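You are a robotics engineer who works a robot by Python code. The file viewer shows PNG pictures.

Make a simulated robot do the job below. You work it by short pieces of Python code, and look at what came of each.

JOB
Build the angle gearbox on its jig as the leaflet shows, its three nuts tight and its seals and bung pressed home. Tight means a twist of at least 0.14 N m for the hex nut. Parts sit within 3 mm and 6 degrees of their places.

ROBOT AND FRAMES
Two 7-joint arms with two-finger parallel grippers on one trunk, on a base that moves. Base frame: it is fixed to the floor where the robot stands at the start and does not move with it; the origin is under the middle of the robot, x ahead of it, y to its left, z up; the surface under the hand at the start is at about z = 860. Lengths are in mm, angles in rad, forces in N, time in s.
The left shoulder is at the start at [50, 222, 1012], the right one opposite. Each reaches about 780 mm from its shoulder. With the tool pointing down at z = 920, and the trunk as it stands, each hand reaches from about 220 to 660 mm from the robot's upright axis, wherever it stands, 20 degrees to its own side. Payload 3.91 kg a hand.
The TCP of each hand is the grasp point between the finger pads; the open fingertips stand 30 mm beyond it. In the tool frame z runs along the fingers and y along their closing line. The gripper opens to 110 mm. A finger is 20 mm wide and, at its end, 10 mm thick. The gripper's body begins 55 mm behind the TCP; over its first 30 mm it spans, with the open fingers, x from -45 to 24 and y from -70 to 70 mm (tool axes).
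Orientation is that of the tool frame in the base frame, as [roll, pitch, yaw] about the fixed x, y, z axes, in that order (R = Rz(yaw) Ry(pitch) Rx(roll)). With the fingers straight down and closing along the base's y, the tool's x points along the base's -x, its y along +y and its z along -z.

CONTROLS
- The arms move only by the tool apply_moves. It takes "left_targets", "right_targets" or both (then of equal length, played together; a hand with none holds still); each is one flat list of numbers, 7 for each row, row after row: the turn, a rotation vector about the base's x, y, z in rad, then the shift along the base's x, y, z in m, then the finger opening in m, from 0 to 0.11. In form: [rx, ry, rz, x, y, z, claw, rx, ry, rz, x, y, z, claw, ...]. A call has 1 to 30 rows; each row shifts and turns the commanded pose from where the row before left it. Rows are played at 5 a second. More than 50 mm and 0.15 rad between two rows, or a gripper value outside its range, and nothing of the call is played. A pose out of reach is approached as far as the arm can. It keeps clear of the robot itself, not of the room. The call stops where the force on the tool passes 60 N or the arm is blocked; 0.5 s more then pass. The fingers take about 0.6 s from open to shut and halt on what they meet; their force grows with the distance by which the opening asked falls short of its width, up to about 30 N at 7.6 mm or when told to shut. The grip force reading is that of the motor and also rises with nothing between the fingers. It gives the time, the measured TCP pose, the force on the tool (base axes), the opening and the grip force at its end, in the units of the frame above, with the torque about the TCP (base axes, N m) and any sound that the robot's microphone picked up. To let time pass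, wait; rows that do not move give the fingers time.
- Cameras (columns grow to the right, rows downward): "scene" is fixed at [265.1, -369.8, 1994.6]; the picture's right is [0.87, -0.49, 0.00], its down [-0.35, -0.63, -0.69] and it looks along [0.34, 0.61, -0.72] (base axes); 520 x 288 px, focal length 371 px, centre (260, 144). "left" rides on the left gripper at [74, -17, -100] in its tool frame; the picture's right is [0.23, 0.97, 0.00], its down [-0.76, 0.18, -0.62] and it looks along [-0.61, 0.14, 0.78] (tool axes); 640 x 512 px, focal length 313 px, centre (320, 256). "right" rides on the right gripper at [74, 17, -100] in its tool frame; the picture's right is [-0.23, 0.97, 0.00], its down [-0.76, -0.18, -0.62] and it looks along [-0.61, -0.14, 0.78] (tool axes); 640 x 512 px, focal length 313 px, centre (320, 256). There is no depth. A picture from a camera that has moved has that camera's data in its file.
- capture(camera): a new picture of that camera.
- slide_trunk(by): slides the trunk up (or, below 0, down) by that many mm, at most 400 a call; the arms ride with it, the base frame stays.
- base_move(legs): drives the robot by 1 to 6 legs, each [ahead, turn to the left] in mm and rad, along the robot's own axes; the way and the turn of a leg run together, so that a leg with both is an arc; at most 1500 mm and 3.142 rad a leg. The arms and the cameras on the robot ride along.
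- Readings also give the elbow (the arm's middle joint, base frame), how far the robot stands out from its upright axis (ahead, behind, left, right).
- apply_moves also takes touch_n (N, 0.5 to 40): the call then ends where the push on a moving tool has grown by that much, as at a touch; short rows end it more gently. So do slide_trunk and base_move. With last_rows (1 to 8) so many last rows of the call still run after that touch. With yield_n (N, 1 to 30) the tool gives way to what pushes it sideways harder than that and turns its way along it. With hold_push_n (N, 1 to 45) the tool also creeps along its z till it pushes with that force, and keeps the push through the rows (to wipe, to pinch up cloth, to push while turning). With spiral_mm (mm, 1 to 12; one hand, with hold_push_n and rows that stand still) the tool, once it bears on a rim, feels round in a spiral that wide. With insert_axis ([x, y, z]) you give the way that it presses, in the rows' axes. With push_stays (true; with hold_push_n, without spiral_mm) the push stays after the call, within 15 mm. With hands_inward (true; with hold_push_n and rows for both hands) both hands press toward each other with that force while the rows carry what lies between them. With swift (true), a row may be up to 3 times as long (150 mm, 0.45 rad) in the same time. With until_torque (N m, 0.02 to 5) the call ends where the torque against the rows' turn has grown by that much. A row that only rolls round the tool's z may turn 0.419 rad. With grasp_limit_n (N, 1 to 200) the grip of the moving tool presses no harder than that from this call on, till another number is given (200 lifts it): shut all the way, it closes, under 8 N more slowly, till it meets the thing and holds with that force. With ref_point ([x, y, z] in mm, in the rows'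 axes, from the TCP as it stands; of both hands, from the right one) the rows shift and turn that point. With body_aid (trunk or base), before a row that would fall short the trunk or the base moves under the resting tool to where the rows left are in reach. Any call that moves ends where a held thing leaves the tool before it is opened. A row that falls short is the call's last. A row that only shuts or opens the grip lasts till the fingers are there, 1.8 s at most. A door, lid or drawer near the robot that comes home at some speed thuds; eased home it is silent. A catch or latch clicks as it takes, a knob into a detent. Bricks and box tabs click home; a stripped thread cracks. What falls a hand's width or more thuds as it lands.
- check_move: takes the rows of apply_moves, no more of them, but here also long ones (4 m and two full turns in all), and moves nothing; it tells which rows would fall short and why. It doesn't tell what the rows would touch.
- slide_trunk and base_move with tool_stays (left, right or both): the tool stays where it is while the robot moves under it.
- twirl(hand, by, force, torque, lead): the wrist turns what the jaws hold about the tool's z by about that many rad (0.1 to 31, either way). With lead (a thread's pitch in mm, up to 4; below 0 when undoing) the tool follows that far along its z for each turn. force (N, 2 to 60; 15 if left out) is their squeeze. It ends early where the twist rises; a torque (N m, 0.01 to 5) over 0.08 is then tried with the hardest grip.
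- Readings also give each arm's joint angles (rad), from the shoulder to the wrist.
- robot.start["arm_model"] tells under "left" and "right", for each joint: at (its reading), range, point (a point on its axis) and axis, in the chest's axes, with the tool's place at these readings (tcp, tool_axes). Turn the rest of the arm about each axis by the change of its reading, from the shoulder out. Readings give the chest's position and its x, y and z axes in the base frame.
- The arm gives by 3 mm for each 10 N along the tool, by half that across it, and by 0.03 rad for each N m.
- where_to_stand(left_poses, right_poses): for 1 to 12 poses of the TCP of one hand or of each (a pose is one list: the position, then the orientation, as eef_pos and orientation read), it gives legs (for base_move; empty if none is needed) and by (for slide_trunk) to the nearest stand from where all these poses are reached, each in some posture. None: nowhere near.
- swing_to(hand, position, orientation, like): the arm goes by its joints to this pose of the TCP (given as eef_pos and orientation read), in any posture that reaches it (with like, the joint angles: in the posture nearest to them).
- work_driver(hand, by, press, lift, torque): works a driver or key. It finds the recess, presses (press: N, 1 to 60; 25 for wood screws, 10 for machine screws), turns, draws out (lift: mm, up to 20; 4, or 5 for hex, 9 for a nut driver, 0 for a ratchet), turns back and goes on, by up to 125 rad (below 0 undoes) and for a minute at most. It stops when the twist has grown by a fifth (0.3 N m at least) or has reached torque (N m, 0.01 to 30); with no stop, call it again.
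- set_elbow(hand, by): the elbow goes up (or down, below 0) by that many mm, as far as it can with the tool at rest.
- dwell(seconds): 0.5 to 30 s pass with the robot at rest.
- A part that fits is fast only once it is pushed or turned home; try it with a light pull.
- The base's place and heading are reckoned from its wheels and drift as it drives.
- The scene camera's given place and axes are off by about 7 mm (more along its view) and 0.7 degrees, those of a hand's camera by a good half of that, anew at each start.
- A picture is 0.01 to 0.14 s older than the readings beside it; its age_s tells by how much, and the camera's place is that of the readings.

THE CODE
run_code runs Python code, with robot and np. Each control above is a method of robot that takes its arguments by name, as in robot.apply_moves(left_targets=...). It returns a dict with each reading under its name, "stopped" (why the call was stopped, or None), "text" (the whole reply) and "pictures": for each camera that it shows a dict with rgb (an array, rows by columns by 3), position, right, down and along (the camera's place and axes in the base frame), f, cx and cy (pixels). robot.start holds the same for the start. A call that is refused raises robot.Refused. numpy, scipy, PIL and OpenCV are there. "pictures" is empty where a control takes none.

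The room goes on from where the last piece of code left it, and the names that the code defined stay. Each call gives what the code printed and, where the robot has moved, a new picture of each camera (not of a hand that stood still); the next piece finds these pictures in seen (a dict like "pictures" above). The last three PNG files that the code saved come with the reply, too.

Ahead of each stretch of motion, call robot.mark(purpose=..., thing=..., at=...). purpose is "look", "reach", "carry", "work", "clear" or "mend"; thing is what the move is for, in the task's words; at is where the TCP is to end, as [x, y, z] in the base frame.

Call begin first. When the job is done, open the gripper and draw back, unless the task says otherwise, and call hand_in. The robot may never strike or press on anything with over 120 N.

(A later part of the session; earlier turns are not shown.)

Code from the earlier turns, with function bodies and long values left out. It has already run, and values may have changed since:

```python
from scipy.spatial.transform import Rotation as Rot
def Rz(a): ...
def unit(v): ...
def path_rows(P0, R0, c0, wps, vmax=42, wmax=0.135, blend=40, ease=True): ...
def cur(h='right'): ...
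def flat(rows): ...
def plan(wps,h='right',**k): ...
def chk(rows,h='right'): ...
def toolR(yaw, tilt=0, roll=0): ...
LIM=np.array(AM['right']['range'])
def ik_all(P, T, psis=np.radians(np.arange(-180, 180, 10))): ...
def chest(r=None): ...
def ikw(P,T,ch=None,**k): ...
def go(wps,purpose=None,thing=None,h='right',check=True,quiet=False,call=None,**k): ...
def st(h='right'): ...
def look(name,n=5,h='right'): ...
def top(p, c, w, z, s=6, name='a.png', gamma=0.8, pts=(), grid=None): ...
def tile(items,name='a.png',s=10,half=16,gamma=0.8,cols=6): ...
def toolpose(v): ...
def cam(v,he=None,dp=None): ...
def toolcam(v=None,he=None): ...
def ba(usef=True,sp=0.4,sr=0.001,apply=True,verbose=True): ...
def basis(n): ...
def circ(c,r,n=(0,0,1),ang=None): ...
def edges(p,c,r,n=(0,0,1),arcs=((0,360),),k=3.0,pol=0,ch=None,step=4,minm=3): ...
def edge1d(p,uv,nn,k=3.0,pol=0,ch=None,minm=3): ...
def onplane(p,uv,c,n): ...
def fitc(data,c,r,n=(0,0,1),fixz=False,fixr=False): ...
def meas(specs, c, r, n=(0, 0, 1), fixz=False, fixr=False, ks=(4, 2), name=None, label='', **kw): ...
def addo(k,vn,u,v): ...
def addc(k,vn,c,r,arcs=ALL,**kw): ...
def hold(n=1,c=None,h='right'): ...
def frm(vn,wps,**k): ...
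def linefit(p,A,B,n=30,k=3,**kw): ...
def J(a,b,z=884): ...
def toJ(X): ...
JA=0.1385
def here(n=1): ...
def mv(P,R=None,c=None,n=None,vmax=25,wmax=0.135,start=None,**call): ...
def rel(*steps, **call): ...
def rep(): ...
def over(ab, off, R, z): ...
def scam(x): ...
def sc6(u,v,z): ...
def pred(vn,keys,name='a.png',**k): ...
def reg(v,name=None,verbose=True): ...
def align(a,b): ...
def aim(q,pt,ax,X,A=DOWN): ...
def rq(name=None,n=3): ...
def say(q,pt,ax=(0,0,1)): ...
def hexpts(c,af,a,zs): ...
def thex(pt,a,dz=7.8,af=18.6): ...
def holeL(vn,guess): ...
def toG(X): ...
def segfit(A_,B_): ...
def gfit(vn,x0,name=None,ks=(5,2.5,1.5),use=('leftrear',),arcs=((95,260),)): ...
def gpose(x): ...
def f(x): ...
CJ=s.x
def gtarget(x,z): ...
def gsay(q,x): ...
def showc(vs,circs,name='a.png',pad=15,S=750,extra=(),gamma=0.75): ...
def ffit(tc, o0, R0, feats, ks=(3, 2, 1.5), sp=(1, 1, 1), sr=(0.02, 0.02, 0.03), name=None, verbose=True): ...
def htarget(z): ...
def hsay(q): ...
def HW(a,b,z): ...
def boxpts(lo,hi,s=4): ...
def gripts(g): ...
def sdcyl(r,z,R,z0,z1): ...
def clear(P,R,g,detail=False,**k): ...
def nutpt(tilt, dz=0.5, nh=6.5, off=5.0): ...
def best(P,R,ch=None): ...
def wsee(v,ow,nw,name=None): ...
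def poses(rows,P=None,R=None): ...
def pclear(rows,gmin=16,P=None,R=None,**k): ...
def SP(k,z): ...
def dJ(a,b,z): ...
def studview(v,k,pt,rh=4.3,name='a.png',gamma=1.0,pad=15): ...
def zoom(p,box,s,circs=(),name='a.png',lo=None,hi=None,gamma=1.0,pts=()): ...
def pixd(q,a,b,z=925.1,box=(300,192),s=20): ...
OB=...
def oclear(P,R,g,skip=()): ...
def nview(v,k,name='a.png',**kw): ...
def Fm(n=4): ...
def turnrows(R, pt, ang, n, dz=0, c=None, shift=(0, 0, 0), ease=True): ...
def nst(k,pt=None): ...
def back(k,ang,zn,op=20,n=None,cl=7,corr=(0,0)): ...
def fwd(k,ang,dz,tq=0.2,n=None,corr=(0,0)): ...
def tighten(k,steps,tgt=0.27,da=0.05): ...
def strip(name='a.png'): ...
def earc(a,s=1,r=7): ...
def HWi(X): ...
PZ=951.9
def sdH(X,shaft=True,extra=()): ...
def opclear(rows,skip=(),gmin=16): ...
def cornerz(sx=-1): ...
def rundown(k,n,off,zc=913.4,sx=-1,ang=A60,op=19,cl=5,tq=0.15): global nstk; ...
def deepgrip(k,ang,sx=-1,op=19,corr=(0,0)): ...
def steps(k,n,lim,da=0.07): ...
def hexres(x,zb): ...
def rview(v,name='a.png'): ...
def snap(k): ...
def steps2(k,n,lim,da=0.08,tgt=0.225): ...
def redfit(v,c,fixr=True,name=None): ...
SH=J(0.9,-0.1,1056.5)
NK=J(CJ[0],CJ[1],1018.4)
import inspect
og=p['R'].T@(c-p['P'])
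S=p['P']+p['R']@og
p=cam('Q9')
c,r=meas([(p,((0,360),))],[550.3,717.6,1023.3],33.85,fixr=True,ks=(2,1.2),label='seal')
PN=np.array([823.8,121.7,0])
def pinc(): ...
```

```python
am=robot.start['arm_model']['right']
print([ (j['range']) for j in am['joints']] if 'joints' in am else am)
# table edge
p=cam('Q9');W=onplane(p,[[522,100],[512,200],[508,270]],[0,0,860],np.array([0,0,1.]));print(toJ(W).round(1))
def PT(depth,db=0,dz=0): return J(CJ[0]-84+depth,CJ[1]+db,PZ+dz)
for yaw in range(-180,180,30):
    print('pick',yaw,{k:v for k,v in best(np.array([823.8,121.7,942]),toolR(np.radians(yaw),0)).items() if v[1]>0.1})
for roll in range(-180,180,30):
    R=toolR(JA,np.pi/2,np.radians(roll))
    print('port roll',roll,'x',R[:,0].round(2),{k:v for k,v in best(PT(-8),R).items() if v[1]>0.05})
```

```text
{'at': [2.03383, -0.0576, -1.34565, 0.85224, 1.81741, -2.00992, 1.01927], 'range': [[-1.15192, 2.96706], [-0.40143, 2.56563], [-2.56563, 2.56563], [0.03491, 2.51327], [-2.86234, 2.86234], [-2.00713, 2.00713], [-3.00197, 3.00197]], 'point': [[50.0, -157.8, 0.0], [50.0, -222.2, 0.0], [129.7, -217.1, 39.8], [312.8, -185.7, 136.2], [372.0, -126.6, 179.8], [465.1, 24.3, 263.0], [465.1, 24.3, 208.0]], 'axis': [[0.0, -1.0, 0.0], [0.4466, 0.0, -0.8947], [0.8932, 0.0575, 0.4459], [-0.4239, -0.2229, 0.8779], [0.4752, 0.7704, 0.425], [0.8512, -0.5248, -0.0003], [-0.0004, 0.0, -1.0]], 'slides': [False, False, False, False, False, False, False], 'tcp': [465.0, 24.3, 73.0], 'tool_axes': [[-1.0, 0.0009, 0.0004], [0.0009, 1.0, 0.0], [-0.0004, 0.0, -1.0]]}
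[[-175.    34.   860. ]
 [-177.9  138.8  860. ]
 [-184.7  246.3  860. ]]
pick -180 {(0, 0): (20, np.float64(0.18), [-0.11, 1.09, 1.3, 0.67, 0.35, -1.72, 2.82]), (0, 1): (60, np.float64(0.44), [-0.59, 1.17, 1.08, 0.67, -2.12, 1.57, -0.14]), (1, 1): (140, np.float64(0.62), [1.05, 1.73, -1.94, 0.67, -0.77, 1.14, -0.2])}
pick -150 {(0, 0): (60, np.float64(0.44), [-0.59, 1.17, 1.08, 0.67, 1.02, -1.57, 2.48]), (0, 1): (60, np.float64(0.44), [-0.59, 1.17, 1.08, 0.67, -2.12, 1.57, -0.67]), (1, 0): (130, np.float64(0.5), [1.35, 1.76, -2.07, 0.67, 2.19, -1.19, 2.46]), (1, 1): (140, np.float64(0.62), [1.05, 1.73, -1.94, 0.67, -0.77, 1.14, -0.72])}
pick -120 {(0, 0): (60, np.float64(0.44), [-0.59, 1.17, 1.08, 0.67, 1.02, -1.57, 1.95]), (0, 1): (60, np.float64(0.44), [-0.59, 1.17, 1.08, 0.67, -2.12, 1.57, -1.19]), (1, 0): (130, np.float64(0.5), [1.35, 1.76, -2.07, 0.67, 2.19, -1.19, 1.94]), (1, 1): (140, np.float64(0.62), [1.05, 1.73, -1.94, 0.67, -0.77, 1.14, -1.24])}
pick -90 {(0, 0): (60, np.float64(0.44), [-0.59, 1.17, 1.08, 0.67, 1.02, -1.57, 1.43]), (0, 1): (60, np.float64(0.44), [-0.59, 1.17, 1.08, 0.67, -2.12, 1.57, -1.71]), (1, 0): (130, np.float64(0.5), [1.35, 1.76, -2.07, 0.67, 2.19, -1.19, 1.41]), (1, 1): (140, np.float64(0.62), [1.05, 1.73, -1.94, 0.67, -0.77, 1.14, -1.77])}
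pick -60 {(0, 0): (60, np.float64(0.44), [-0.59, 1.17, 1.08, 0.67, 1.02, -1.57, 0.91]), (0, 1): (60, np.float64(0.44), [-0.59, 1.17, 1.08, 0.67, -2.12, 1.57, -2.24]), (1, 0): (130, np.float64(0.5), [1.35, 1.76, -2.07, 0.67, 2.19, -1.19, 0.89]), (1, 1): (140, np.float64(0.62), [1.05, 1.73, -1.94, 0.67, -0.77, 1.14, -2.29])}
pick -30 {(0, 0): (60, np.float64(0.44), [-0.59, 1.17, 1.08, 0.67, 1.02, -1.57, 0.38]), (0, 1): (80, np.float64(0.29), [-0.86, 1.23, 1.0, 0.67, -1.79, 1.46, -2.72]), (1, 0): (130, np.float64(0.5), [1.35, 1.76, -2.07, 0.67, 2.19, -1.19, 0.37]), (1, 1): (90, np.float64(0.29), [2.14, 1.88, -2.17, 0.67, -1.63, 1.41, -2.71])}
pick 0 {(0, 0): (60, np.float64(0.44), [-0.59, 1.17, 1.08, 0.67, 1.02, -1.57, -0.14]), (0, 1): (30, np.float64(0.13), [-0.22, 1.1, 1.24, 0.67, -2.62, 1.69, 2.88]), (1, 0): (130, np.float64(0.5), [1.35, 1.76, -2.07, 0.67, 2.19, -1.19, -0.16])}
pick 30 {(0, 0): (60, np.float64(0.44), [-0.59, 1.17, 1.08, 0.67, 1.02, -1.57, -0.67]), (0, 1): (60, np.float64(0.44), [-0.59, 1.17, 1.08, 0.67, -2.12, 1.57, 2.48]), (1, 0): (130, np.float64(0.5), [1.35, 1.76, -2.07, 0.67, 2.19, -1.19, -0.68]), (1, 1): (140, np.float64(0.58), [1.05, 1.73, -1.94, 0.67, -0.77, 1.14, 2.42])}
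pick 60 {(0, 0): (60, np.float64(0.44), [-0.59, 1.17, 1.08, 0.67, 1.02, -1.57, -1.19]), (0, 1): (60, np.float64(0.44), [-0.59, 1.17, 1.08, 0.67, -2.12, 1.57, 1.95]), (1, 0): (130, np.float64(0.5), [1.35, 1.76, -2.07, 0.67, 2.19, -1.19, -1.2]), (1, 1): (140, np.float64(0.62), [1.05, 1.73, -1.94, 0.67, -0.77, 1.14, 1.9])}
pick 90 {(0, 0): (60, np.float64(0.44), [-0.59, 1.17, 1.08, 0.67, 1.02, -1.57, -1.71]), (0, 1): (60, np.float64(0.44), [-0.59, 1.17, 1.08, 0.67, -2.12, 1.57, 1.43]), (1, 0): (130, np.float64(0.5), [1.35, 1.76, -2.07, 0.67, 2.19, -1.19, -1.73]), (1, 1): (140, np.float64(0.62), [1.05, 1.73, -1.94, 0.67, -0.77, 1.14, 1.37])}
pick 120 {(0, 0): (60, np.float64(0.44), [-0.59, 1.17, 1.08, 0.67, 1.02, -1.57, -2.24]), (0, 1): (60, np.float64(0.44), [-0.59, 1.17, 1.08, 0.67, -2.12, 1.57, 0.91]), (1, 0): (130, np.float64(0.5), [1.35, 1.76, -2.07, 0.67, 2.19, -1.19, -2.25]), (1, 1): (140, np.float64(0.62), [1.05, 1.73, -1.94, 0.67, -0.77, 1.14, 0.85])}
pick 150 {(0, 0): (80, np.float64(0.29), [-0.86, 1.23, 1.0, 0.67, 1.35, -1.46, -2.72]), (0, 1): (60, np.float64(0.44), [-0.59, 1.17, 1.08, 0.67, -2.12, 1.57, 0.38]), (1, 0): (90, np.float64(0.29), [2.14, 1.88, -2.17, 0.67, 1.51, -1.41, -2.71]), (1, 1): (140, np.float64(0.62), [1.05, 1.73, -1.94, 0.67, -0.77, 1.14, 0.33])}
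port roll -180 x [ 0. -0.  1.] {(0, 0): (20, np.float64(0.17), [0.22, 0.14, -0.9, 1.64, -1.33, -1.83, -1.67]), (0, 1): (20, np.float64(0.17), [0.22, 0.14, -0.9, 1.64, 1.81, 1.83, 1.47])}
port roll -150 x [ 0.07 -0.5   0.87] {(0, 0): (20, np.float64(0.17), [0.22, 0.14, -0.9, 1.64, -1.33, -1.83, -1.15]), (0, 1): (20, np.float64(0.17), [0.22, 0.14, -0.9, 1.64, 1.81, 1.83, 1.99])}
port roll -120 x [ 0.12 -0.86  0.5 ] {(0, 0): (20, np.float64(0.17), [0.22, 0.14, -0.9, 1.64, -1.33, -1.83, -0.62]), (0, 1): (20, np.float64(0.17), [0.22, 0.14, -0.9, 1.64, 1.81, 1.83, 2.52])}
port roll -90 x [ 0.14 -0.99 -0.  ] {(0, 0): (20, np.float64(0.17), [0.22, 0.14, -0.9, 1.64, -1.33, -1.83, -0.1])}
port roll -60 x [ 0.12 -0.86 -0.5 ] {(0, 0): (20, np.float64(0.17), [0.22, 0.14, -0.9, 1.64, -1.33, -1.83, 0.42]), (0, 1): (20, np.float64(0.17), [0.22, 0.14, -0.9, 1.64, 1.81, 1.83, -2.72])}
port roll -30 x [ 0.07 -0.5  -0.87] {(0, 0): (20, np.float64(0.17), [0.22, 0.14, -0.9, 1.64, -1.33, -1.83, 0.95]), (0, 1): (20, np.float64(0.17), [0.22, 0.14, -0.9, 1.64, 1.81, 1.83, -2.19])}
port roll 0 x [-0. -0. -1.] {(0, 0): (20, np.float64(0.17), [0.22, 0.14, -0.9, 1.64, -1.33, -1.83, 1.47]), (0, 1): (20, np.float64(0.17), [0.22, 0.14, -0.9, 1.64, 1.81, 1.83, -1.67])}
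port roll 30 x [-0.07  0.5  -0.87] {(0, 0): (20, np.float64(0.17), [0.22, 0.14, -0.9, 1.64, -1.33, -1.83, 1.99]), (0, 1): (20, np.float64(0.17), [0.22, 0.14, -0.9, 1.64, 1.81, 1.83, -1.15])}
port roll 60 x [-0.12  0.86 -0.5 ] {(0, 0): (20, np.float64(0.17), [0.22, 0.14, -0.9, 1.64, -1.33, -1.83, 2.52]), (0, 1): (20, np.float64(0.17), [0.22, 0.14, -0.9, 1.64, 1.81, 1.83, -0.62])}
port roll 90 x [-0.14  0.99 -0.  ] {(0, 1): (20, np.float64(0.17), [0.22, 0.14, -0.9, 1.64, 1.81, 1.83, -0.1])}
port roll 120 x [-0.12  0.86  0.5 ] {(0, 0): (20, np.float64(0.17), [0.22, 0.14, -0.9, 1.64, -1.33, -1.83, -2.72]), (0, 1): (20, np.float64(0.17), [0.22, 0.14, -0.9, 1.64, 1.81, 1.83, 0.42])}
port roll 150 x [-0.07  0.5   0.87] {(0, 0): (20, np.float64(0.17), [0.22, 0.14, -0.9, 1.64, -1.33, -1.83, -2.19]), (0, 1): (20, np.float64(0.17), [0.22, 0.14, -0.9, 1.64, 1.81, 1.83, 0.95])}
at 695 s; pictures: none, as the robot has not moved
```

```python
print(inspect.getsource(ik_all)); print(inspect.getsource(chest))
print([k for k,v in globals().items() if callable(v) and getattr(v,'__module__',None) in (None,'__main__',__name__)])
R=toolR(JA,np.pi/2,np.radians(-90))
for d in (-8,-100):
  print(d)
  for s in ikw(PT(d),R):
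    if s[4]>0.0 and s[2]==0: print('  ',s[0],s[1],s[2],s[3].round(2),round(s[4],2),s[5:] )
print(robot.where_to_stand(right_poses=[list(PT(-8))+list(Rot.from_matrix(R).as_euler('xyz')),list(PT(-100))+list(Rot.from_matrix(R).as_euler('xyz')),[823.8,121.7,942,np.pi,0,0]])['text'])
```

```text
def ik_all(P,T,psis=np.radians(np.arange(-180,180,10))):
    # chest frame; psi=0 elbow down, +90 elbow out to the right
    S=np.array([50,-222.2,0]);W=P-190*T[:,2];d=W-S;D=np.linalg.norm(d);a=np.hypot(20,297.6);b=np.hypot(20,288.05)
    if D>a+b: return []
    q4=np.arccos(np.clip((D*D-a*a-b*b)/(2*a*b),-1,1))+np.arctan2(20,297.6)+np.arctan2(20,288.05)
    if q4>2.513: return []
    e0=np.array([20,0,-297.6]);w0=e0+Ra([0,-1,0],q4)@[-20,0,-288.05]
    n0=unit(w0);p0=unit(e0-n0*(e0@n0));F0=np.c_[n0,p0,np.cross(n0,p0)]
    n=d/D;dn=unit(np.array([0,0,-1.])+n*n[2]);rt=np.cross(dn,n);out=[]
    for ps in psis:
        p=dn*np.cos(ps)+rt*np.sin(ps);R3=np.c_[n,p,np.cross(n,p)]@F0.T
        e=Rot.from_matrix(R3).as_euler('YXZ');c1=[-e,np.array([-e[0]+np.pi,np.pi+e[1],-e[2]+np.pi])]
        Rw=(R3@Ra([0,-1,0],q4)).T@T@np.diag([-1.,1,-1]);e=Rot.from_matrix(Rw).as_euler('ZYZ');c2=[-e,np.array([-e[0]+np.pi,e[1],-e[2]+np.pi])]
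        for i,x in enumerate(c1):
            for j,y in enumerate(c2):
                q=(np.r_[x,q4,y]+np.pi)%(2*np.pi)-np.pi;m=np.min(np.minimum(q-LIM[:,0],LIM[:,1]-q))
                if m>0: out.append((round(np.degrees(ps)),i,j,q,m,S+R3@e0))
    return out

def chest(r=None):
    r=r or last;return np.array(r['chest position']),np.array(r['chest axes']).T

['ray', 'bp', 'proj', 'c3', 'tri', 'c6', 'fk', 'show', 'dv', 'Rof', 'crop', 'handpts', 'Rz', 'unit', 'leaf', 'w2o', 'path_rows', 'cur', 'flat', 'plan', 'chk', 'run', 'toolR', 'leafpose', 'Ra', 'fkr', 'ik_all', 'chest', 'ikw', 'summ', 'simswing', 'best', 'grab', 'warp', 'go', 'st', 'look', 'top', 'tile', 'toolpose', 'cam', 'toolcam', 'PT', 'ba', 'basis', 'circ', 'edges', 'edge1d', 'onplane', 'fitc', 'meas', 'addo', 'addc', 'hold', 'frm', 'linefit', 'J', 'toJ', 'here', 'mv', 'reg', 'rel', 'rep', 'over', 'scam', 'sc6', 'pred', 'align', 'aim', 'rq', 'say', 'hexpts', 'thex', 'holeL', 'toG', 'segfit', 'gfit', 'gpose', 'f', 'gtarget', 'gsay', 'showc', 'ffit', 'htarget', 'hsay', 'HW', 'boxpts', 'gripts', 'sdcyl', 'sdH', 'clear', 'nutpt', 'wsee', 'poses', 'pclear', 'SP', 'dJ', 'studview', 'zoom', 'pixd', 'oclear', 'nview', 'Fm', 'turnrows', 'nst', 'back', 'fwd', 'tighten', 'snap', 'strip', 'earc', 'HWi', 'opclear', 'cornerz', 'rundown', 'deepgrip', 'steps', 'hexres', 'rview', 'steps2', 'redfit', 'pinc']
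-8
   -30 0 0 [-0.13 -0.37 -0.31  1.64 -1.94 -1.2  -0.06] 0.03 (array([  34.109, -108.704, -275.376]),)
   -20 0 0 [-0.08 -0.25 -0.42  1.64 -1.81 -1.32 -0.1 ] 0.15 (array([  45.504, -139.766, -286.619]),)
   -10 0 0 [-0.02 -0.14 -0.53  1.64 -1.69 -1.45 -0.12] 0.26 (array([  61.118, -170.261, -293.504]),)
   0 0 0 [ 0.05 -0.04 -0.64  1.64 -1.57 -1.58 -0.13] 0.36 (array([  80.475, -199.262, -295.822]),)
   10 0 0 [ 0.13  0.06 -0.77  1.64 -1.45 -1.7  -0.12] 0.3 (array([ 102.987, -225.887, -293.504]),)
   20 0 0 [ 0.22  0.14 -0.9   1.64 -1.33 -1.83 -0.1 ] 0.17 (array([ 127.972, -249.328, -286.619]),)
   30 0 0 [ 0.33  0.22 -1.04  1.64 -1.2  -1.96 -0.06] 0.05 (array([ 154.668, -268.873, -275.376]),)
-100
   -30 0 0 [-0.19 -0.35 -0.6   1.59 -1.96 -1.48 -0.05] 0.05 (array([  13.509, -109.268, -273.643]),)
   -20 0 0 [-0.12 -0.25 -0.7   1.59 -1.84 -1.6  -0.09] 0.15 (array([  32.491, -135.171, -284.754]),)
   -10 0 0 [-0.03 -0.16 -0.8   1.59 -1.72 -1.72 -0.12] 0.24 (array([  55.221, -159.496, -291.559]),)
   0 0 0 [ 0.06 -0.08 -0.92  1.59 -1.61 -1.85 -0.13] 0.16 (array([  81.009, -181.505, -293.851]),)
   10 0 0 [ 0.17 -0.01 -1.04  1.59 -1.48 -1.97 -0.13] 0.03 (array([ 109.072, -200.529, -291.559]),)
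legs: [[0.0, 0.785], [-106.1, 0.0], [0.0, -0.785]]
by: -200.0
at 695 s; pictures: scene
```

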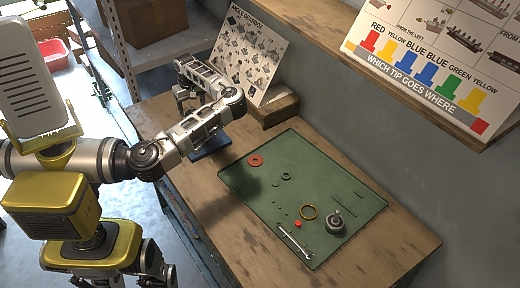

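```python
def PO(P,R): return [float(x) for x in list(P)+list(Rot.from_matrix(R).as_euler('xyz'))]
for roll in (-180,-135,-90,-45,0,90):
    R=toolR(JA,np.pi/2,np.radians(roll))
    for d in (-8,-50,-100):
        print(roll,d,robot.where_to_stand(right_poses=[PO(PT(d),R)])['text'].replace('\n',' '))
print('pin',robot.where_to_stand(right_poses=[PO([823.8,121.7,942],toolR(0,0)),PO([823.8,121.7,1000],toolR(0,0))])['text'])
```

```text
solution.py:74: UserWarning: Gimbal lock detected. Setting third angle to zero since it is not possible to uniquely determine all angles.
-180 -8 legs: [] by: 0.0
-180 -50 legs: [] by: 0.0
-180 -100 legs: [[0.0, -1.571], [-75.0, 0.0], [0.0, 1.571]] by: 0.0
-135 -8 legs: [] by: 0.0
-135 -50 legs: [] by: 0.0
-135 -100 legs: [[0.0, -1.571], [-75.0, 0.0], [0.0, 1.571]] by: 0.0
-90 -8 legs: [] by: 0.0
-90 -50 legs: [] by: 0.0
-90 -100 legs: [[0.0, -1.571], [-75.0, 0.0], [0.0, 1.571]] by: 0.0
-45 -8 legs: [] by: 0.0
-45 -50 legs: [] by: 0.0
-45 -100 legs: [[0.0, -1.571], [-75.0, 0.0], [0.0, 1.571]] by: 0.0
0 -8 legs: [] by: 0.0
0 -50 legs: [] by: 0.0
0 -100 legs: [] by: -100.0
90 -8 legs: [] by: -100.0
90 -50 legs: [] by: -100.0
90 -100 legs: [[0.0, -1.571], [-75.0, 0.0], [0.0, 1.571]] by: 0.0
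pin legs: [[0.0, 0.644], [-375.0, 0.0], [0.0, -0.382]]
by: 0.0
at 695 s; pictures: scene
```

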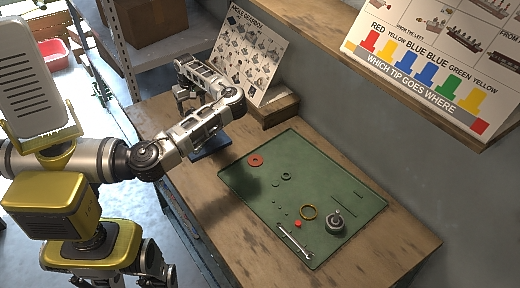

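```python
PNx,PNy=823.8,121.7
for yaw,tilt in [(-25,0),(60,0),(-25,10),(-25,20)]:
    R=toolR(np.radians(yaw),np.radians(tilt))
    wps=[([560,640,1085],None,40),([780,200,1040],R,30),([PNx,PNy,1010],R,30),([PNx,PNy,942],R,30),([PNx,PNy,1000],R,30)]
    rows=plan(wps);print(yaw,tilt);chk(rows)
for z in (942,970,1000):
    print(z,robot.where_to_stand(right_poses=[PO([PNx,PNy,z],toolR(-0.4,0))])['text'].replace('\n',' '))
```

```text
-25 0
25 rows: every row is in reach
60 0
21 rows: every row is in reach
-25 10
25 rows: every row is in reach
-25 20
25 rows: every row is in reach
942 legs: [[0.0, 0.785], [-106.1, 0.0], [0.0, -0.785]] by: -100.0
970 legs: [[0.0, 0.785], [-106.1, 0.0], [0.0, -0.785]] by: 0.0
1000 legs: [[0.0, 0.785], [-106.1, 0.0], [0.0, -0.785]] by: 0.0
at 695 s; pictures: scene
```

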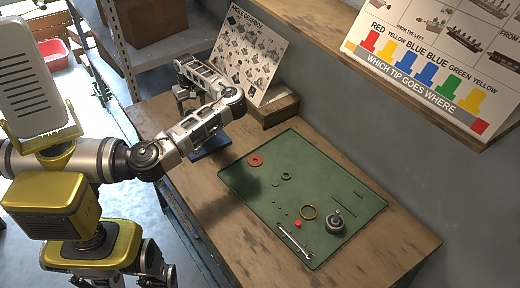

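```python
def wrows(wps,P=None,R=None,c=0.03):
    if P is None: P,R=cur()
    rows=[]
    for w in wps:
        Pn=np.array(w[0],float);Rn=R if w[1] is None else w[1]
        rows.append(list(Rot.from_matrix(Rn@R.T).as_rotvec())+list((Pn-P)/1000)+[c]);P,R=Pn,Rn
    return rows
def ck(wps):
    t=robot.check_move(right_targets=flat(wrows(wps)))['text'];return t
for roll in (-180,-135,-90,-45,0):
    Rp=toolR(JA,np.pi/2,np.radians(roll))
    Rv=toolR(JA,0,np.radians(roll));Rm=toolR(JA,np.pi/4,np.radians(roll))
    yaw=np.degrees(np.arctan2(-Rv[1,0],-Rv[0,0]))
    wps=[([560,640,1085],None),([780,200,1040],Rv),([PNx,PNy,942],Rv),([PNx,PNy,1000],Rv),([600,400,1020],Rm),(PT(-100,-100,30),Rp),(PT(-100),Rp),(PT(-50),Rp),(PT(-8),Rp)]
    print(roll,'yaw',yaw.round(),ck(wps));print()
```

```text
-180 yaw -172.0 right hand would fall short: row 3, 4, 5, 6, 7, 8, 9 (row 3: joint 7 at its end (1 is at the shoulder); short by 100.0 mm and 0.0 rad; another posture of the arm reaches the last pose; with body_aid the robot looks for a place from which the rows are in reach)

-135 yaw 143.0 right hand would fall short: row 5, 6, 7, 8, 9 (row 5: joint 4 at its end (1 is at the shoulder); short by 66.0 mm and 0.157 rad; another posture of the arm reaches the last pose; with body_aid the robot looks for a place from which the rows are in reach)

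-90 yaw 98.0 right hand would fall short: row 5, 6, 7, 8, 9 (row 5: joint 4 at its end (1 is at the shoulder); short by 66.0 mm and 0.157 rad; another posture of the arm reaches the last pose; with body_aid the robot looks for a place from which the rows are in reach)

-45 yaw 53.0 right hand would fall short: row 5, 6, 7, 8, 9 (row 5: joint 4 at its end (1 is at the shoulder); short by 66.0 mm and 0.157 rad; another posture of the arm reaches the last pose; with body_aid the robot looks for a place from which the rows are in reach)

0 yaw 8.0 right hand would fall short: row 5, 6, 7, 8, 9 (row 5: joint 4 at its end (1 is at the shoulder); short by 66.0 mm and 0.157 rad; another posture of the arm reaches the last pose; with body_aid the robot looks for a place from which the rows are in reach)
at 695 s; pictures: scene
```

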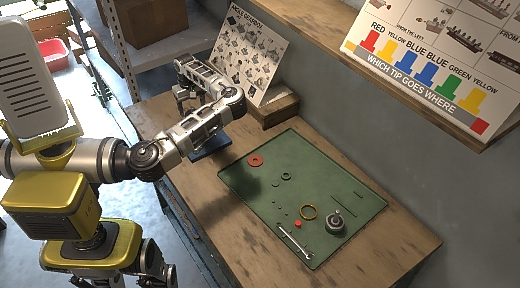

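```python
def Rzx(zdir,roll,ref=JA):
    # tool with z along zdir, got by the shortest turn from the vertical tool toolR(ref,0,roll)
    z=unit(zdir);ax=np.cross([0,0,-1.],z);s=np.linalg.norm(ax)
    Rr=np.eye(3) if s<1e-9 else Rot.from_rotvec(ax/s*np.arccos(np.clip(-z[2],-1,1))).as_matrix()
    return Rr@toolR(ref,0,np.radians(roll))
def zd(head,tilt): h,t=np.radians([head,tilt]);return np.array([np.sin(t)*np.cos(h),np.sin(t)*np.sin(h),-np.cos(t)])
def W2(W,head,tilt,roll): z=zd(head,tilt);return (np.array(W,float)+190*z,Rzx(z,roll))
def corridor(wps):
    for P,R in wps:
        S=[s for s in ikw(P,R) if s[2]==0 and s[4]>0.04]
        print(np.round(P),'z',R[:,2].round(2),'sw',[s[0] for s in S])
aJ=np.degrees(JA)
roll=-90
pre=[([560,640,1085],None),([780,200,1040],Rzx(zd(0,0),roll)),([PNx,PNy,942],None),([PNx,PNy,1000],None)]
paths={
'low':[W2([700,330,1130],0,35,roll),W2([520,490,1050],0,70,roll),W2([330,580,1000],0,85,roll),W2([200,650,960],5,90,roll)],
'high':[W2([720,400,1240],20,15,roll),W2([520,620,1290],20,30,roll),W2([330,700,1200],10,55,roll),W2([220,690,1040],10,80,roll)],
'mid':[W2([700,380,1150],30,30,roll),W2([500,540,1080],25,60,roll),W2([330,590,1010],20,80,roll),W2([215,620,960],20,90,roll)]}
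Rp=toolR(JA,np.pi/2,np.radians(roll))
for k,v in paths.items():
    print(k);corridor(v)
    print(ck(pre+v+[(PT(-85),Rp),(PT(-50),Rp),(PT(-8),Rp)]));print()
```

```text
low
[809. 330. 974.] z [ 0.57  0.   -0.82] sw [-180, -180, -170, -170, -160, -160, -150, -140, -130, -90, -80, -70, -60, -50, -40, -30, -20, -10, 0, 10, 20, 30, 40, 40, 50, 50, 60, 60, 70, 70, 80, 80, 90, 100, 110, 120, 130, 140, 150, 160, 170, 170]
[699. 490. 985.] z [ 0.94  0.   -0.34] sw [-130, -20, -10, 0, 10, 20, 30, 40, 50, 60, 70, 80, 90, 100, 110, 130, 140, 150, 160]
[519. 580. 983.] z [ 1.    0.   -0.09] sw [-30, -20, -10, 0, 10, 20]
[389. 667. 960.] z [ 1.    0.09 -0.  ] sw [-30, -20, -10, 0]
right hand would fall short: row 7, 8, 9, 10, 11 (row 7: joint 3, 6 at its end (1 is at the shoulder); short by 132.0 mm and 0.175 rad; another posture of the arm reaches the last pose; with body_aid the robot looks for a place from which the rows are in reach)

high
[ 766.  417. 1056.] z [ 0.24  0.09 -0.97] sw [-170, -160, -150, -140, -130, -120, -110, -100, -90, -80, -70, -60, -50, 50, 60, 60, 70, 70, 80, 90, 100, 110, 120, 130, 140, 150, 160]
[ 609.  652. 1125.] z [ 0.47  0.17 -0.87] sw [70, 80, 90, 100, 100, 110, 110, 120, 130, 140]
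[ 483.  727. 1091.] z [ 0.81  0.14 -0.57] sw [-10, 0, 110, 120, 130, 140, 150]
[ 404.  722. 1007.] z [ 0.97  0.17 -0.17] sw [-20, -10, 0, 10, 140]
right hand would fall short: row 9, 10, 11 (row 9: joint 3, 6 at its end (1 is at the shoulder); short by 32.0 mm and 0.087 rad; another posture of the arm reaches the last pose; with body_aid the robot looks for a place from which the rows are in reach)

mid
[782. 428. 985.] z [ 0.43  0.25 -0.87] sw [-180, -180, -120, -110, -100, -90, -80, -70, -60, -50, -40, -30, -20, -10, 0, 10, 20, 30, 40, 40, 50, 50, 60, 60, 70, 70, 80, 80, 90, 100, 110, 120, 130, 140, 150, 160, 160, 170, 170]
[649. 610. 985.] z [ 0.78  0.37 -0.5 ] sw [-20, -10, 0, 10, 20, 30, 40, 50, 60, 70, 80, 90, 100, 110, 130, 140, 150]
[506. 654. 977.] z [ 0.93  0.34 -0.17] sw [-30, -20, -10, 0, 10, 20, 30, 40, 50]
[394. 685. 960.] z [ 0.94  0.34 -0.  ] sw [-30, -20, -10, 0, 10, 20]
every row is in reach
at 695 s; pictures: scene
```

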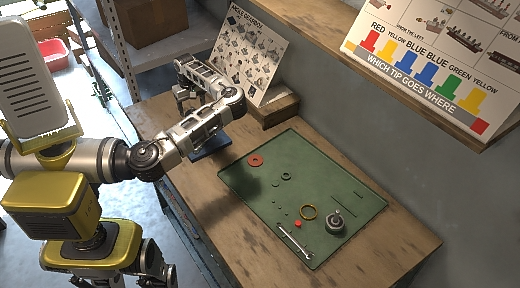

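```python
def stand(x,y,h,z): return np.array([x,y,z]),Rz(h)
def marg(P,R,ch,lo=60,hi=180,Dmax=574):
    c,A=ch;W=A.T@(np.array(P)-190*R[:,2]-c)-[50,-222.2,0]
    if np.linalg.norm(W)>Dmax: return -1
    S=ikw(P,R,ch,psis=np.radians(np.arange(lo,hi+1,10)))
    if not S: return -0.5
    return max(min(np.minimum(s[3]-LIM[:,0],LIM[:,1]-s[3])[:6]) for s in S)
Rp=toolR(JA,np.pi/2,np.radians(-90))
res=[]
for dh in (-0.6,-0.4,-0.2,0,0.2,0.4):
  for da in (-150,-100,-50,0):
    for db in (-250,-200,-150,-100,-50,0,50,100):
      X=np.array([99.4,418.9,0])+dJ(da,db,0);h=1.068+dh
      ch=stand(X[0],X[1],h,1170)
      mp=marg([PNx,PNy,942],toolR(1.5,0),ch)
      if mp<0: continue
      for z in (1225,1130,1030):
        ch=stand(X[0],X[1],h,z)
        m=min(marg(PT(-8),Rp,ch),marg(PT(-85),Rp,ch))
        res.append((round(m,2),round(mp,2),dh,da,db,z))
res.sort(reverse=True)
for r in res[:25]: print(r)
```

```text
(np.float64(0.17), np.float64(0.67), 0.2, -100, -250, 1130)
(np.float64(0.15), np.float64(0.62), 0.4, -100, -250, 1225)
(np.float64(0.14), np.float64(0.67), 0.2, -100, -250, 1030)
(np.float64(0.14), np.float64(0.52), 0.2, -100, -200, 1225)
(np.float64(0.1), np.float64(0.69), 0.2, -50, -250, 1130)
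(np.float64(0.09), np.float64(0.52), 0.4, -50, -250, 1225)
(np.float64(0.08), np.float64(0.52), 0.2, -100, -200, 1130)
(np.float64(0.07), np.float64(0.77), 0, -50, -150, 1030)
(np.float64(0.07), np.float64(0.69), 0.2, -50, -250, 1030)
(np.float64(0.07), np.float64(0.65), 0.2, -50, -200, 1225)
(np.float64(0.07), np.float64(0.62), 0.4, -100, -250, 1130)
(np.float64(0.06), np.float64(0.65), 0.2, -50, -200, 1030)
(np.float64(0.05), np.float64(0.74), 0, -50, -100, 1030)
(np.float64(0.04), np.float64(0.75), 0, -50, -200, 1130)
(np.float64(0.04), np.float64(0.62), 0.4, -100, -250, 1030)
(np.float64(0.04), np.float64(0.57), -0.2, -50, -150, 1130)
(np.float64(0.04), np.float64(0.52), 0.2, -100, -200, 1030)
(np.float64(0.04), np.float64(0.38), 0.4, 0, -250, 1225)
(np.float64(0.03), np.float64(0.77), 0, -50, -150, 1225)
(np.float64(0.03), np.float64(0.77), 0, -50, -150, 1130)
(np.float64(0.03), np.float64(0.75), 0, -50, -200, 1030)
(np.float64(0.03), np.float64(0.48), 0.2, 0, -200, 1225)
(np.float64(0.02), np.float64(0.72), 0, 0, 0, 1030)
(np.float64(0.02), np.float64(0.65), 0.2, -50, -200, 1130)
(np.float64(0.02), np.float64(0.53), 0.2, 0, -250, 1130)
at 695 s; pictures: none, as the robot has not moved
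```

```python
def cylpts(r,z0,z1,n=24,m=4,fill=True):
    th=np.linspace(0,2*np.pi,n,endpoint=False);out=[[r*np.cos(t),r*np.sin(t),z] for t in th for z in np.linspace(z0,z1,m)]
    if fill: out+=[[r*k*np.cos(t),r*k*np.sin(t),z1] for t in th for k in (0,0.5)]
    return np.array(out)
def sdbox(X,lo,hi):
    d=np.maximum(np.array(lo)-X,X-np.array(hi));return np.linalg.norm(np.maximum(d,0),axis=1)+np.minimum(d.max(1),0)
def sdW(W,skip=()):
    X=(W-J(CJ[0],CJ[1],0))@Rz(JA);r=np.hypot(X[:,0],X[:,1]);z=X[:,2]
    ds=[sdH(X),sdcyl(r,z,34,1011,1023.5),sdbox(X,[-173,-1200,700],[600,600,860]),sdbox(X,[-85,-90,860],[115,90,884]),sdbox(X,[-55,-80,884],[103,80,912]),sdbox(W,[815,635,860],[1200,1300,1400])]
    for a,b in ((-39.6,63.8),(-39.8,-64.3),(88,0)): ds.append(sdcyl(np.hypot(X[:,0]-a,X[:,1]-b),z,9,884,925.5))
    for k,v in OB.items():
        if k not in skip:
            for o in v: ds.append(sdcyl(np.hypot(W[:,0]-o[0],W[:,1]-o[1]),W[:,2],o[2],o[3],o[4]))
    return np.min(ds,0)
_gc={}
def wclear(P,R,g,part=None,skip=()):
    g=int(round(g))
    if g not in _gc: _gc[g]=gripts(g)
    d=dict(_gc[g])
    if part is not None: d['part']=part
    return {n:round(float(sdW(P+pts@R.T,skip).min()),1) for n,pts in d.items()}
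def wpclear(rows,P=None,R=None,g=None,part=None,skip=(),verbose=True):
    ps=poses(rows,P,R);cs=[wclear(p,r,g if g else max(gg,1),part,skip) for p,r,gg in ps]
    m={n:(min(c[n] for c in cs),int(np.argmin([c[n] for c in cs]))//2) for n in cs[0]}
    c,A=chest();S=c+A@[50,-222.2,0];D=[np.linalg.norm(p-190*r[:,2]-S) for p,r,_ in ps];m['D']=(round(min(D)),round(max(D)))
    if verbose: print(m)
    return m
print(OB)
PINP=np.vstack([cylpts(31,33,49),cylpts(25,49,79)])
def WJ(a,b,z,head,tilt,roll=-90): return W2(J(a,b,z),head+aJ,tilt,roll)
Rv=toolR(JA,0,np.radians(-90));Pl=np.array([PNx,PNy,1000.])
def ckrows(pre,rows):
    rr=wrows(pre);m=rows
    while len(m)+len(rr)>30:
        mm=[]
        for i in range(0,len(m),2):
            mm.append(m[i] if i+1==len(m) else list((Rot.from_rotvec(m[i+1][:3])*Rot.from_rotvec(m[i][:3])).as_rotvec())+list(np.add(m[i][3:6],m[i+1][3:6]))+[m[i+1][6]])
        m=mm
    return robot.check_move(right_targets=flat(rr+m))['text']
pre=[([560,640,1085],None),([780,200,1040],Rv),([PNx,PNy,942],None),(Pl,None)]
cands={
'A':[WJ(90,-360,1150,20,30),WJ(-100,-190,1090,10,60),WJ(-250,-120,1040,0,80),WJ(-360,-70,990,4,88)],
'B':[WJ(90,-360,1150,22,30),WJ(-80,-220,1060,10,60),WJ(-260,-160,1000,8,80),WJ(-370,-90,965,8,90)],
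'C':[WJ(90,-360,1160,22,35),WJ(-80,-170,1120,15,70),WJ(-240,-80,1100,10,88),WJ(-370,-50,1020,10,90)]}
for k,v in cands.items():
    wps=[(P,R,None) for P,R in v]+[(PT(-105,-8,3),Rp,None),(PT(-95),Rp,None)]
    rows=path_rows(Pl,Rv,0,wps)
    print(k,len(rows));wpclear(rows,Pl,Rv,15,PINP,('pin',));corridor(v);print(ckrows(pre,rows))
```

```text
{'pin': [(823.8, 121.7, 31.5, 863, 909.5), (823.8, 121.7, 7.7, 863, 969.5)], 'ring': [(778, 211, 32, 863, 876)], 'bung': [(715, 176, 11, 863, 889)]}
A 22
{'fing': (35.6, 18), 'body': (48.6, 15), 'wrist': (102.9, 14), 'cam': (97.0, 18), 'part': (1.7, 18), 'D': (256, 552)}
[772. 418. 985.] z [ 0.44  0.23 -0.87] sw [-180, -180, -170, -110, -100, -90, -80, -70, -60, -50, -40, -30, -20, -10, 0, 10, 20, 30, 40, 40, 50, 50, 60, 60, 70, 70, 80, 80, 90, 100, 110, 120, 130, 140, 150, 160, 160, 170, 170]
[633. 566. 995.] z [ 0.82  0.27 -0.5 ] sw [-20, -10, 0, 10, 20, 30, 40, 50, 60, 70, 80, 90, 100, 110, 130, 140, 150]
[ 504.  590. 1007.] z [ 0.98  0.14 -0.17] sw [-30, -20, -10, 0, 10, 20]
[388. 638. 983.] z [ 0.98  0.21 -0.03] sw [-40, -30, -20, -10, 0, 10]
right hand would fall short: row 25, 26 (row 25: the arm would meet the robot's body; short by 36.0 mm and 0.07 rad; the last pose is in reach with the trunk moved by -150.0 mm; with body_aid the robot looks for a place from which the rows are in reach)
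B 22
{'fing': (45.2, 17), 'body': (53.0, 14), 'wrist': (89.4, 15), 'cam': (59.7, 16), 'part': (5.4, 18), 'D': (263, 552)}
[771. 421. 985.] z [ 0.43  0.25 -0.87] sw [-180, -180, -170, -120, -110, -100, -90, -80, -70, -60, -50, -40, -30, -20, -10, 0, 10, 20, 30, 40, 40, 50, 50, 60, 60, 70, 70, 80, 80, 90, 100, 110, 120, 130, 140, 150, 160, 160, 170, 170]
[657. 539. 965.] z [ 0.82  0.27 -0.5 ] sw [-20, -10, 0, 10, 20, 30, 40, 50, 60, 70, 80, 90, 100, 110, 130, 140, 150, 160]
[494. 574. 967.] z [ 0.95  0.27 -0.17] sw [-40, -30, -20, -10, 0, 10, 20, 30, 40]
[378. 629. 965.] z [ 0.96  0.27 -0.  ] sw [-40, -30, -20, -10, 0, 10]
right hand would fall short: row 24, 25, 26 (row 24: the arm would meet the robot's body; short by 10.0 mm and 0.017 rad; the last pose is in reach with the trunk moved by -150.0 mm; with body_aid the robot looks for a place from which the rows are in reach)
C 24
{'fing': (34.4, 16), 'body': (36.3, 14), 'wrist': (99.1, 15), 'cam': (98.5, 23), 'part': (3.9, 20), 'D': (261, 552)}
[ 783.  428. 1004.] z [ 0.5   0.29 -0.82] sw [-180, -180, -170, -160, -110, -100, -90, -80, -70, -60, -50, -40, -30, -20, -10, 0, 10, 20, 30, 40, 40, 50, 50, 60, 60, 70, 70, 80, 80, 90, 100, 110, 120, 130, 140, 150, 160, 160, 170, 170]
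[ 658.  608. 1055.] z [ 0.87  0.37 -0.34] sw [-20, -10, 0, 10, 20, 30, 40, 50, 60, 70, 80, 90, 100, 110, 120, 130, 140, 150]
[ 503.  663. 1093.] z [ 0.95  0.31 -0.03] sw [-20, -10, 0, 10, 20, 30, 40]
[ 371.  675. 1020.] z [ 0.95  0.31 -0.  ] sw [-30, -20, -10, 0, 10]
right hand would fall short: row 27, 28 (row 27: the arm would meet the robot's body; short by 18.0 mm and 0.07 rad; the last pose is in reach with the trunk moved by -150.0 mm; with body_aid the robot looks for a place from which the rows are in reach)
at 695 s; pictures: scene
```

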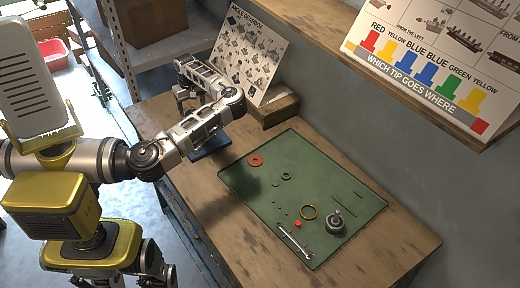

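```python
X0=np.array([98.5,418.8,0]);H0=1.068
def legpose(d,t):
    ch=d*np.sinc(t/2/np.pi);return X0+ch*np.array([np.cos(H0+t/2),np.sin(H0+t/2),0]),H0+t
def asif(wps,X,h,dz=0):
    Q=Rz(H0-h);return [(X0+Q@(np.array(w[0],float)-X)-[0,0,dz],Q@w[1]) for w in wps]
def carry(Sj,roll=-90):
    return [WJ(90,-380,1150,18,30,roll),WJ(-80,-220,1070,8,58,roll),WJ(-260,-150,1010,5,80,roll),WJ(-375,-80,970,5,90,roll)]
for d,t in [(-80,0),(-110,0),(-110,0.15),(-140,0.25),(-170,0.35),(-100,-0.1)]:
    X,h=legpose(d,t);S=X+Rz(h)@[50,-222,0];print('leg',d,t,'S in J',toJ(S)[:2].round(),'centre',toJ(X)[:2].round(),'to pinion',np.hypot(*(S[:2]-[PNx,PNy])).round())
    w=[([780,200,1040],Rv),([PNx,PNy,942],Rv),(Pl,Rv)]+carry(0)+[(PT(-115,-15,3),Rp),(PT(-100),Rp),(PT(-50),Rp),(PT(-8),Rp),(PT(-100),Rp)]
    print('   ',ck([([560,640,1085],None)]+asif(w,X,h)))
    for dd in (-8,-100):
        SS=[s for s in ikw(PT(dd),Rp,stand(X[0],X[1],h,1225)) if s[2]==0 and s[4]>0.08];print('    ',dd,[(s[0],round(s[4],2),s[5].round().tolist()) for s in SS if s[0] in (-10,10)],[s[0] for s in SS])
```

```text
leg -80 0 S in J [-328. -390.] centre [-536. -298.] to pinion 569.0
    every row is in reach
     -8 [(-10, np.float64(0.16), [128.0, -143.0, -277.0]), (10, np.float64(0.35), [157.0, -194.0, -277.0])] [-10, 0, 10, 20, 30, 40]
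     -100 [(-10, np.float64(0.12), [107.0, -128.0, -277.0]), (10, np.float64(0.21), [148.0, -170.0, -277.0])] [-10, 0, 10, 20]
leg -110 0 S in J [-346. -414.] centre [-554. -322.] to pinion 576.0
    every row is in reach
     -8 [(-10, np.float64(0.13), [155.0, -137.0, -266.0]), (10, np.float64(0.31), [180.0, -184.0, -266.0])] [-10, 0, 10, 20, 30, 40, 50]
     -100 [(10, np.float64(0.24), [165.0, -159.0, -268.0])] [0, 10, 20]
leg -110 0.15 S in J [-327. -387.] centre [-547. -326.] to pinion 570.0
    right hand would fall short: row 7, 8, 9, 10, 13 (row 7: joint 3, 6 at its end (1 is at the shoulder); short by 26.0 mm and 0.07 rad; another posture of the arm reaches the last pose; with body_aid the robot looks for a place from which the rows are in reach)
     -8 [(-10, np.float64(0.2), [135.0, -157.0, -278.0]), (10, np.float64(0.4), [157.0, -212.0, -278.0])] [-20, -10, 0, 10, 20, 30, 40]
     -100 [(-10, np.float64(0.15), [118.0, -139.0, -278.0]), (10, np.float64(0.21), [152.0, -188.0, -278.0])] [-10, 0, 10, 20]
leg -140 0.25 S in J [-332. -393.] centre [-557. -355.] to pinion 572.0
    right hand would fall short: row 7, 8, 9, 10, 13 (row 7: joint 3, 6 at its end (1 is at the shoulder); short by 20.0 mm and 0.052 rad; another posture of the arm reaches the last pose; with body_aid the robot looks for a place from which the rows are in reach)
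     -8 [(-10, np.float64(0.22), [149.0, -166.0, -276.0]), (10, np.float64(0.43), [164.0, -222.0, -276.0])] [-20, -10, 0, 10, 20, 30, 40]
     -100 [(-10, np.float64(0.16), [132.0, -145.0, -276.0]), (10, np.float64(0.22), [160.0, -196.0, -276.0])] [-10, 0, 10, 20]
leg -170 0.35 S in J [-337. -400.] centre [-564. -385.] to pinion 573.0
    right hand would fall short: row 7, 8, 9, 10, 13 (row 7: joint 3, 6 at its end (1 is at the shoulder); short by 15.0 mm and 0.035 rad; another posture of the arm reaches the last pose; with body_aid the robot looks for a place from which the rows are in reach)
     -8 [(-10, np.float64(0.25), [162.0, -176.0, -273.0]), (10, np.float64(0.45), [170.0, -232.0, -273.0])] [-20, -10, 0, 10, 20, 30, 40]
     -100 [(-10, np.float64(0.18), [146.0, -153.0, -274.0]), (10, np.float64(0.24), [168.0, -206.0, -274.0])] [-10, 0, 10, 20]
leg -100 -0.1 S in J [-354. -424.] centre [-552. -310.] to pinion 581.0
    every row is in reach
     -8 [(-10, np.float64(0.09), [157.0, -124.0, -260.0]), (10, np.float64(0.25), [184.0, -166.0, -260.0])] [-10, 0, 10, 20, 30, 40, 50, 60, 130]
     -100 [(10, np.float64(0.19), [165.0, -143.0, -264.0])] [0, 10, 20, 30]
at 695 s; pictures: scene
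```

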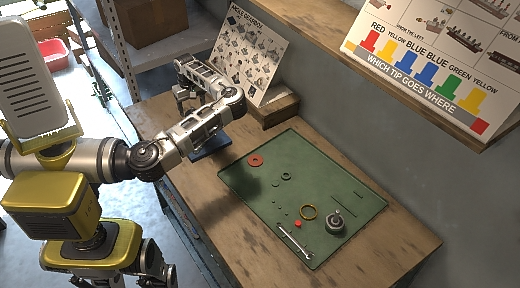

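```python
P0,R0_=cur()
Rv=toolR(np.radians(92),0)
wps=[(P0+[6,-55,8],None,78),([720,330,1050],Rv,45),([PNx-3,PNy+12,1025],Rv,34),([PNx,PNy,1004],Rv,34)]
rows=plan(wps);wpclear(rows)
robot.mark(purpose='reach',thing='pinion assembly',at=[PNx,PNy,942.])
go(wps)
look('P1');p=cam('P1');print(p['P'],p['R'][:,2])
PN=np.array([PNx,PNy,0])
showc([p],pinc(),'p1.png',S=1100,gamma=0.7)
```

```text
{'fing': (10.3, 17), 'body': (64.5, 0), 'wrist': (142.2, 0), 'cam': (130.9, 0), 'D': (351, 559)}
18 rows: every row is in reach
stop: None t 698.7 P [820.5, 122.1, 1001.7] z [-0.001  0.001 -1.   ] y [-0.999 -0.039  0.001] F [-0.6, -0.1, 0.7] T [0.02, -0.04, 0.02] gap 33.5 gf 0.1 
   q [1.866, 1.899, -1.789, 0.782, 1.459, -1.55, -1.646] elb [535.9, 153.8, 1199.0] chest z 1227.1
   > right joints allow a turn about the tool's z of: [4.712, -1.222]
[ 821.555  122.407 1001.557] [-0.  0. -1.]
at 699 s; pictures: scene, right, p1.png
```

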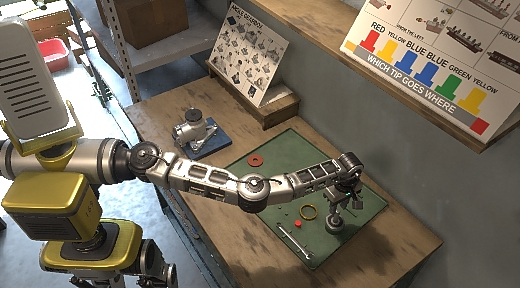

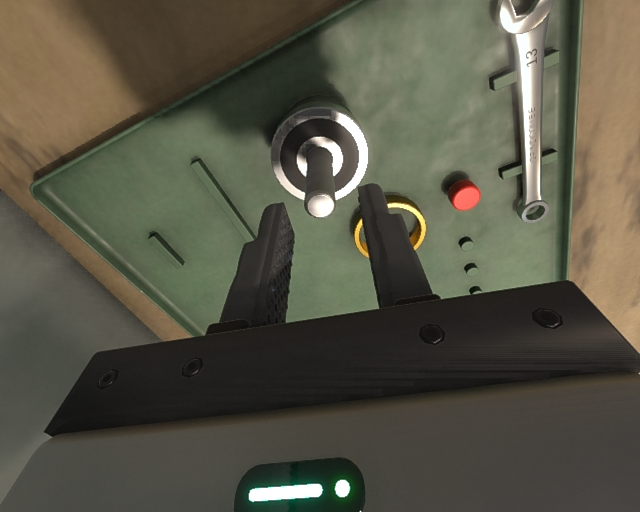

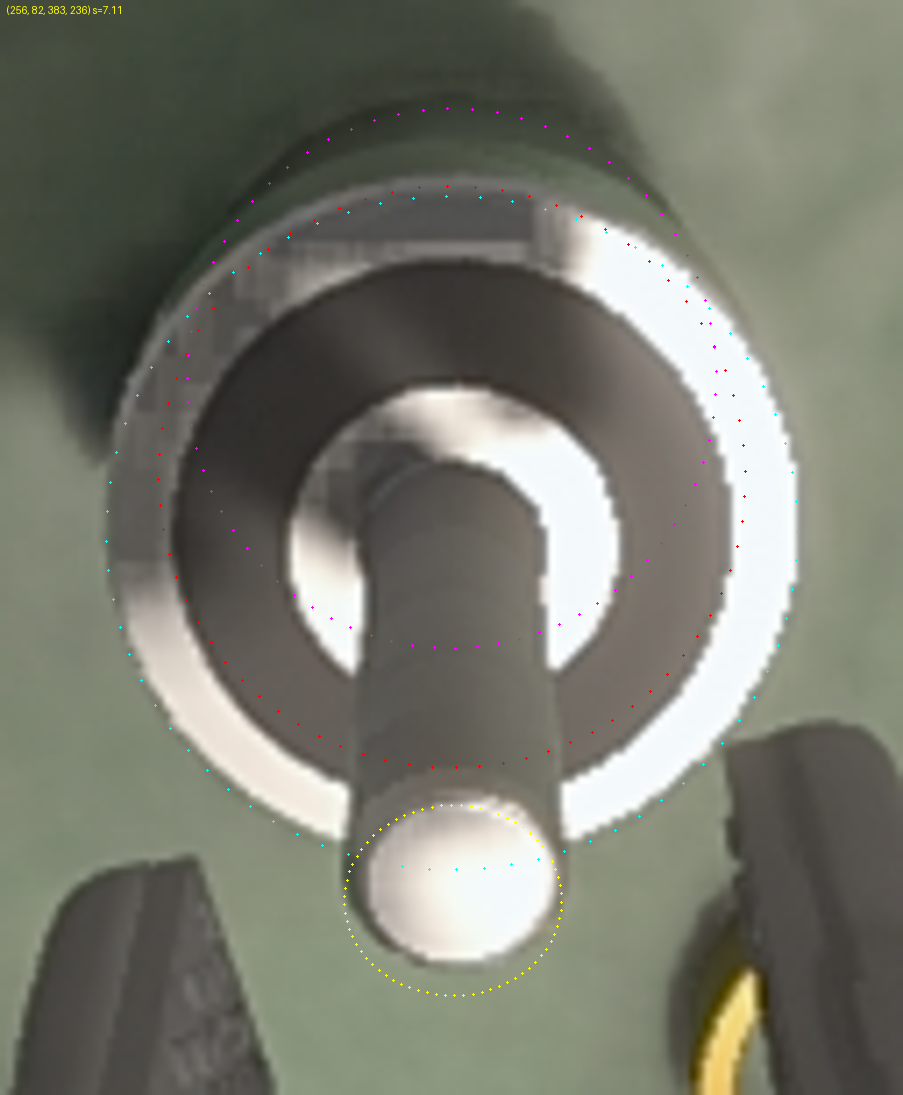

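```python
p=cam('P1')
c0=np.array([PNx,PNy-1.5,909.])
c1,r1=meas([(p,((0,360),))],c0,25.2,fixz=True,ks=(3,1.5),pol=1,label='dark outer',name='p1a.png')
c2,r2=meas([(p,((0,360),))],c0,14.7,fixz=True,ks=(3,1.5),pol=-1,label='dark inner')
c3_,r3=meas([(p,((0,360),))],c0,30.8,fixz=True,ks=(3,1.5),pol=-1,label='OD')
for vs in (['N23','N26','T2','P1'],['N23','N26','T2']):
    meas([(v,((0,360),)) for v in vs],c0,25.2,ks=(4,2),pol=1,label='multi')
print('in tool',(p['R'].T@(c1-p['P'])).round(2))
```

```text
dark outer c [823.6  120.63 909.  ] dia 50.2 err 0.09 n 86
dark inner c [823.5  120.82 909.  ] dia 29.45 err 0.1 n 72
OD c [823.6 120.3 909. ] dia 62.09 err 0.3 n 77
multi c [823.91 120.73 908.48] dia 50.58 err 0.31 n 316
multi c [823.99 120.06 907.35] dia 51.1 err 0.33 n 228
in tool [ 1.88 -2.   92.56]
at 699 s; pictures: p1a.png
```

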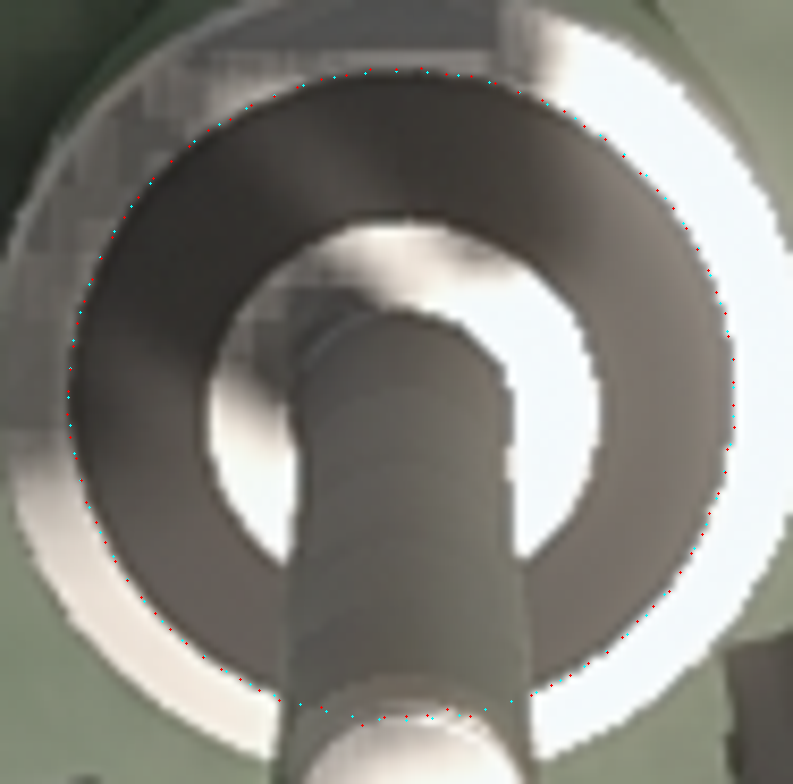

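```python
q=mv([823.7,120.7,943.5],Rv,28,vmax=20)
look('P2');p=cam('P2')
c1,r1=meas([(p,((0,360),))],c1,25.2,fixr=True,ks=(3,1.5),pol=1,label='dark outer',name='p2a.png')
print('in tool',(p['R'].T@(c1-p['P'])).round(2))
```

```text
now [825.32 120.57 943.99] J [ 190.87 -629.19  943.99] z [-0.    -0.003 -1.   ] F [0.9, -0.7, -0.9] T [0.02, 0.01, -0.01] gap 27.9 None
dark outer c [824.41 120.59 908.59] dia 50.4 err 0.07 n 57
in tool [-0.16  0.9  35.39]
at 700 s; pictures: scene, right, p2a.png
```

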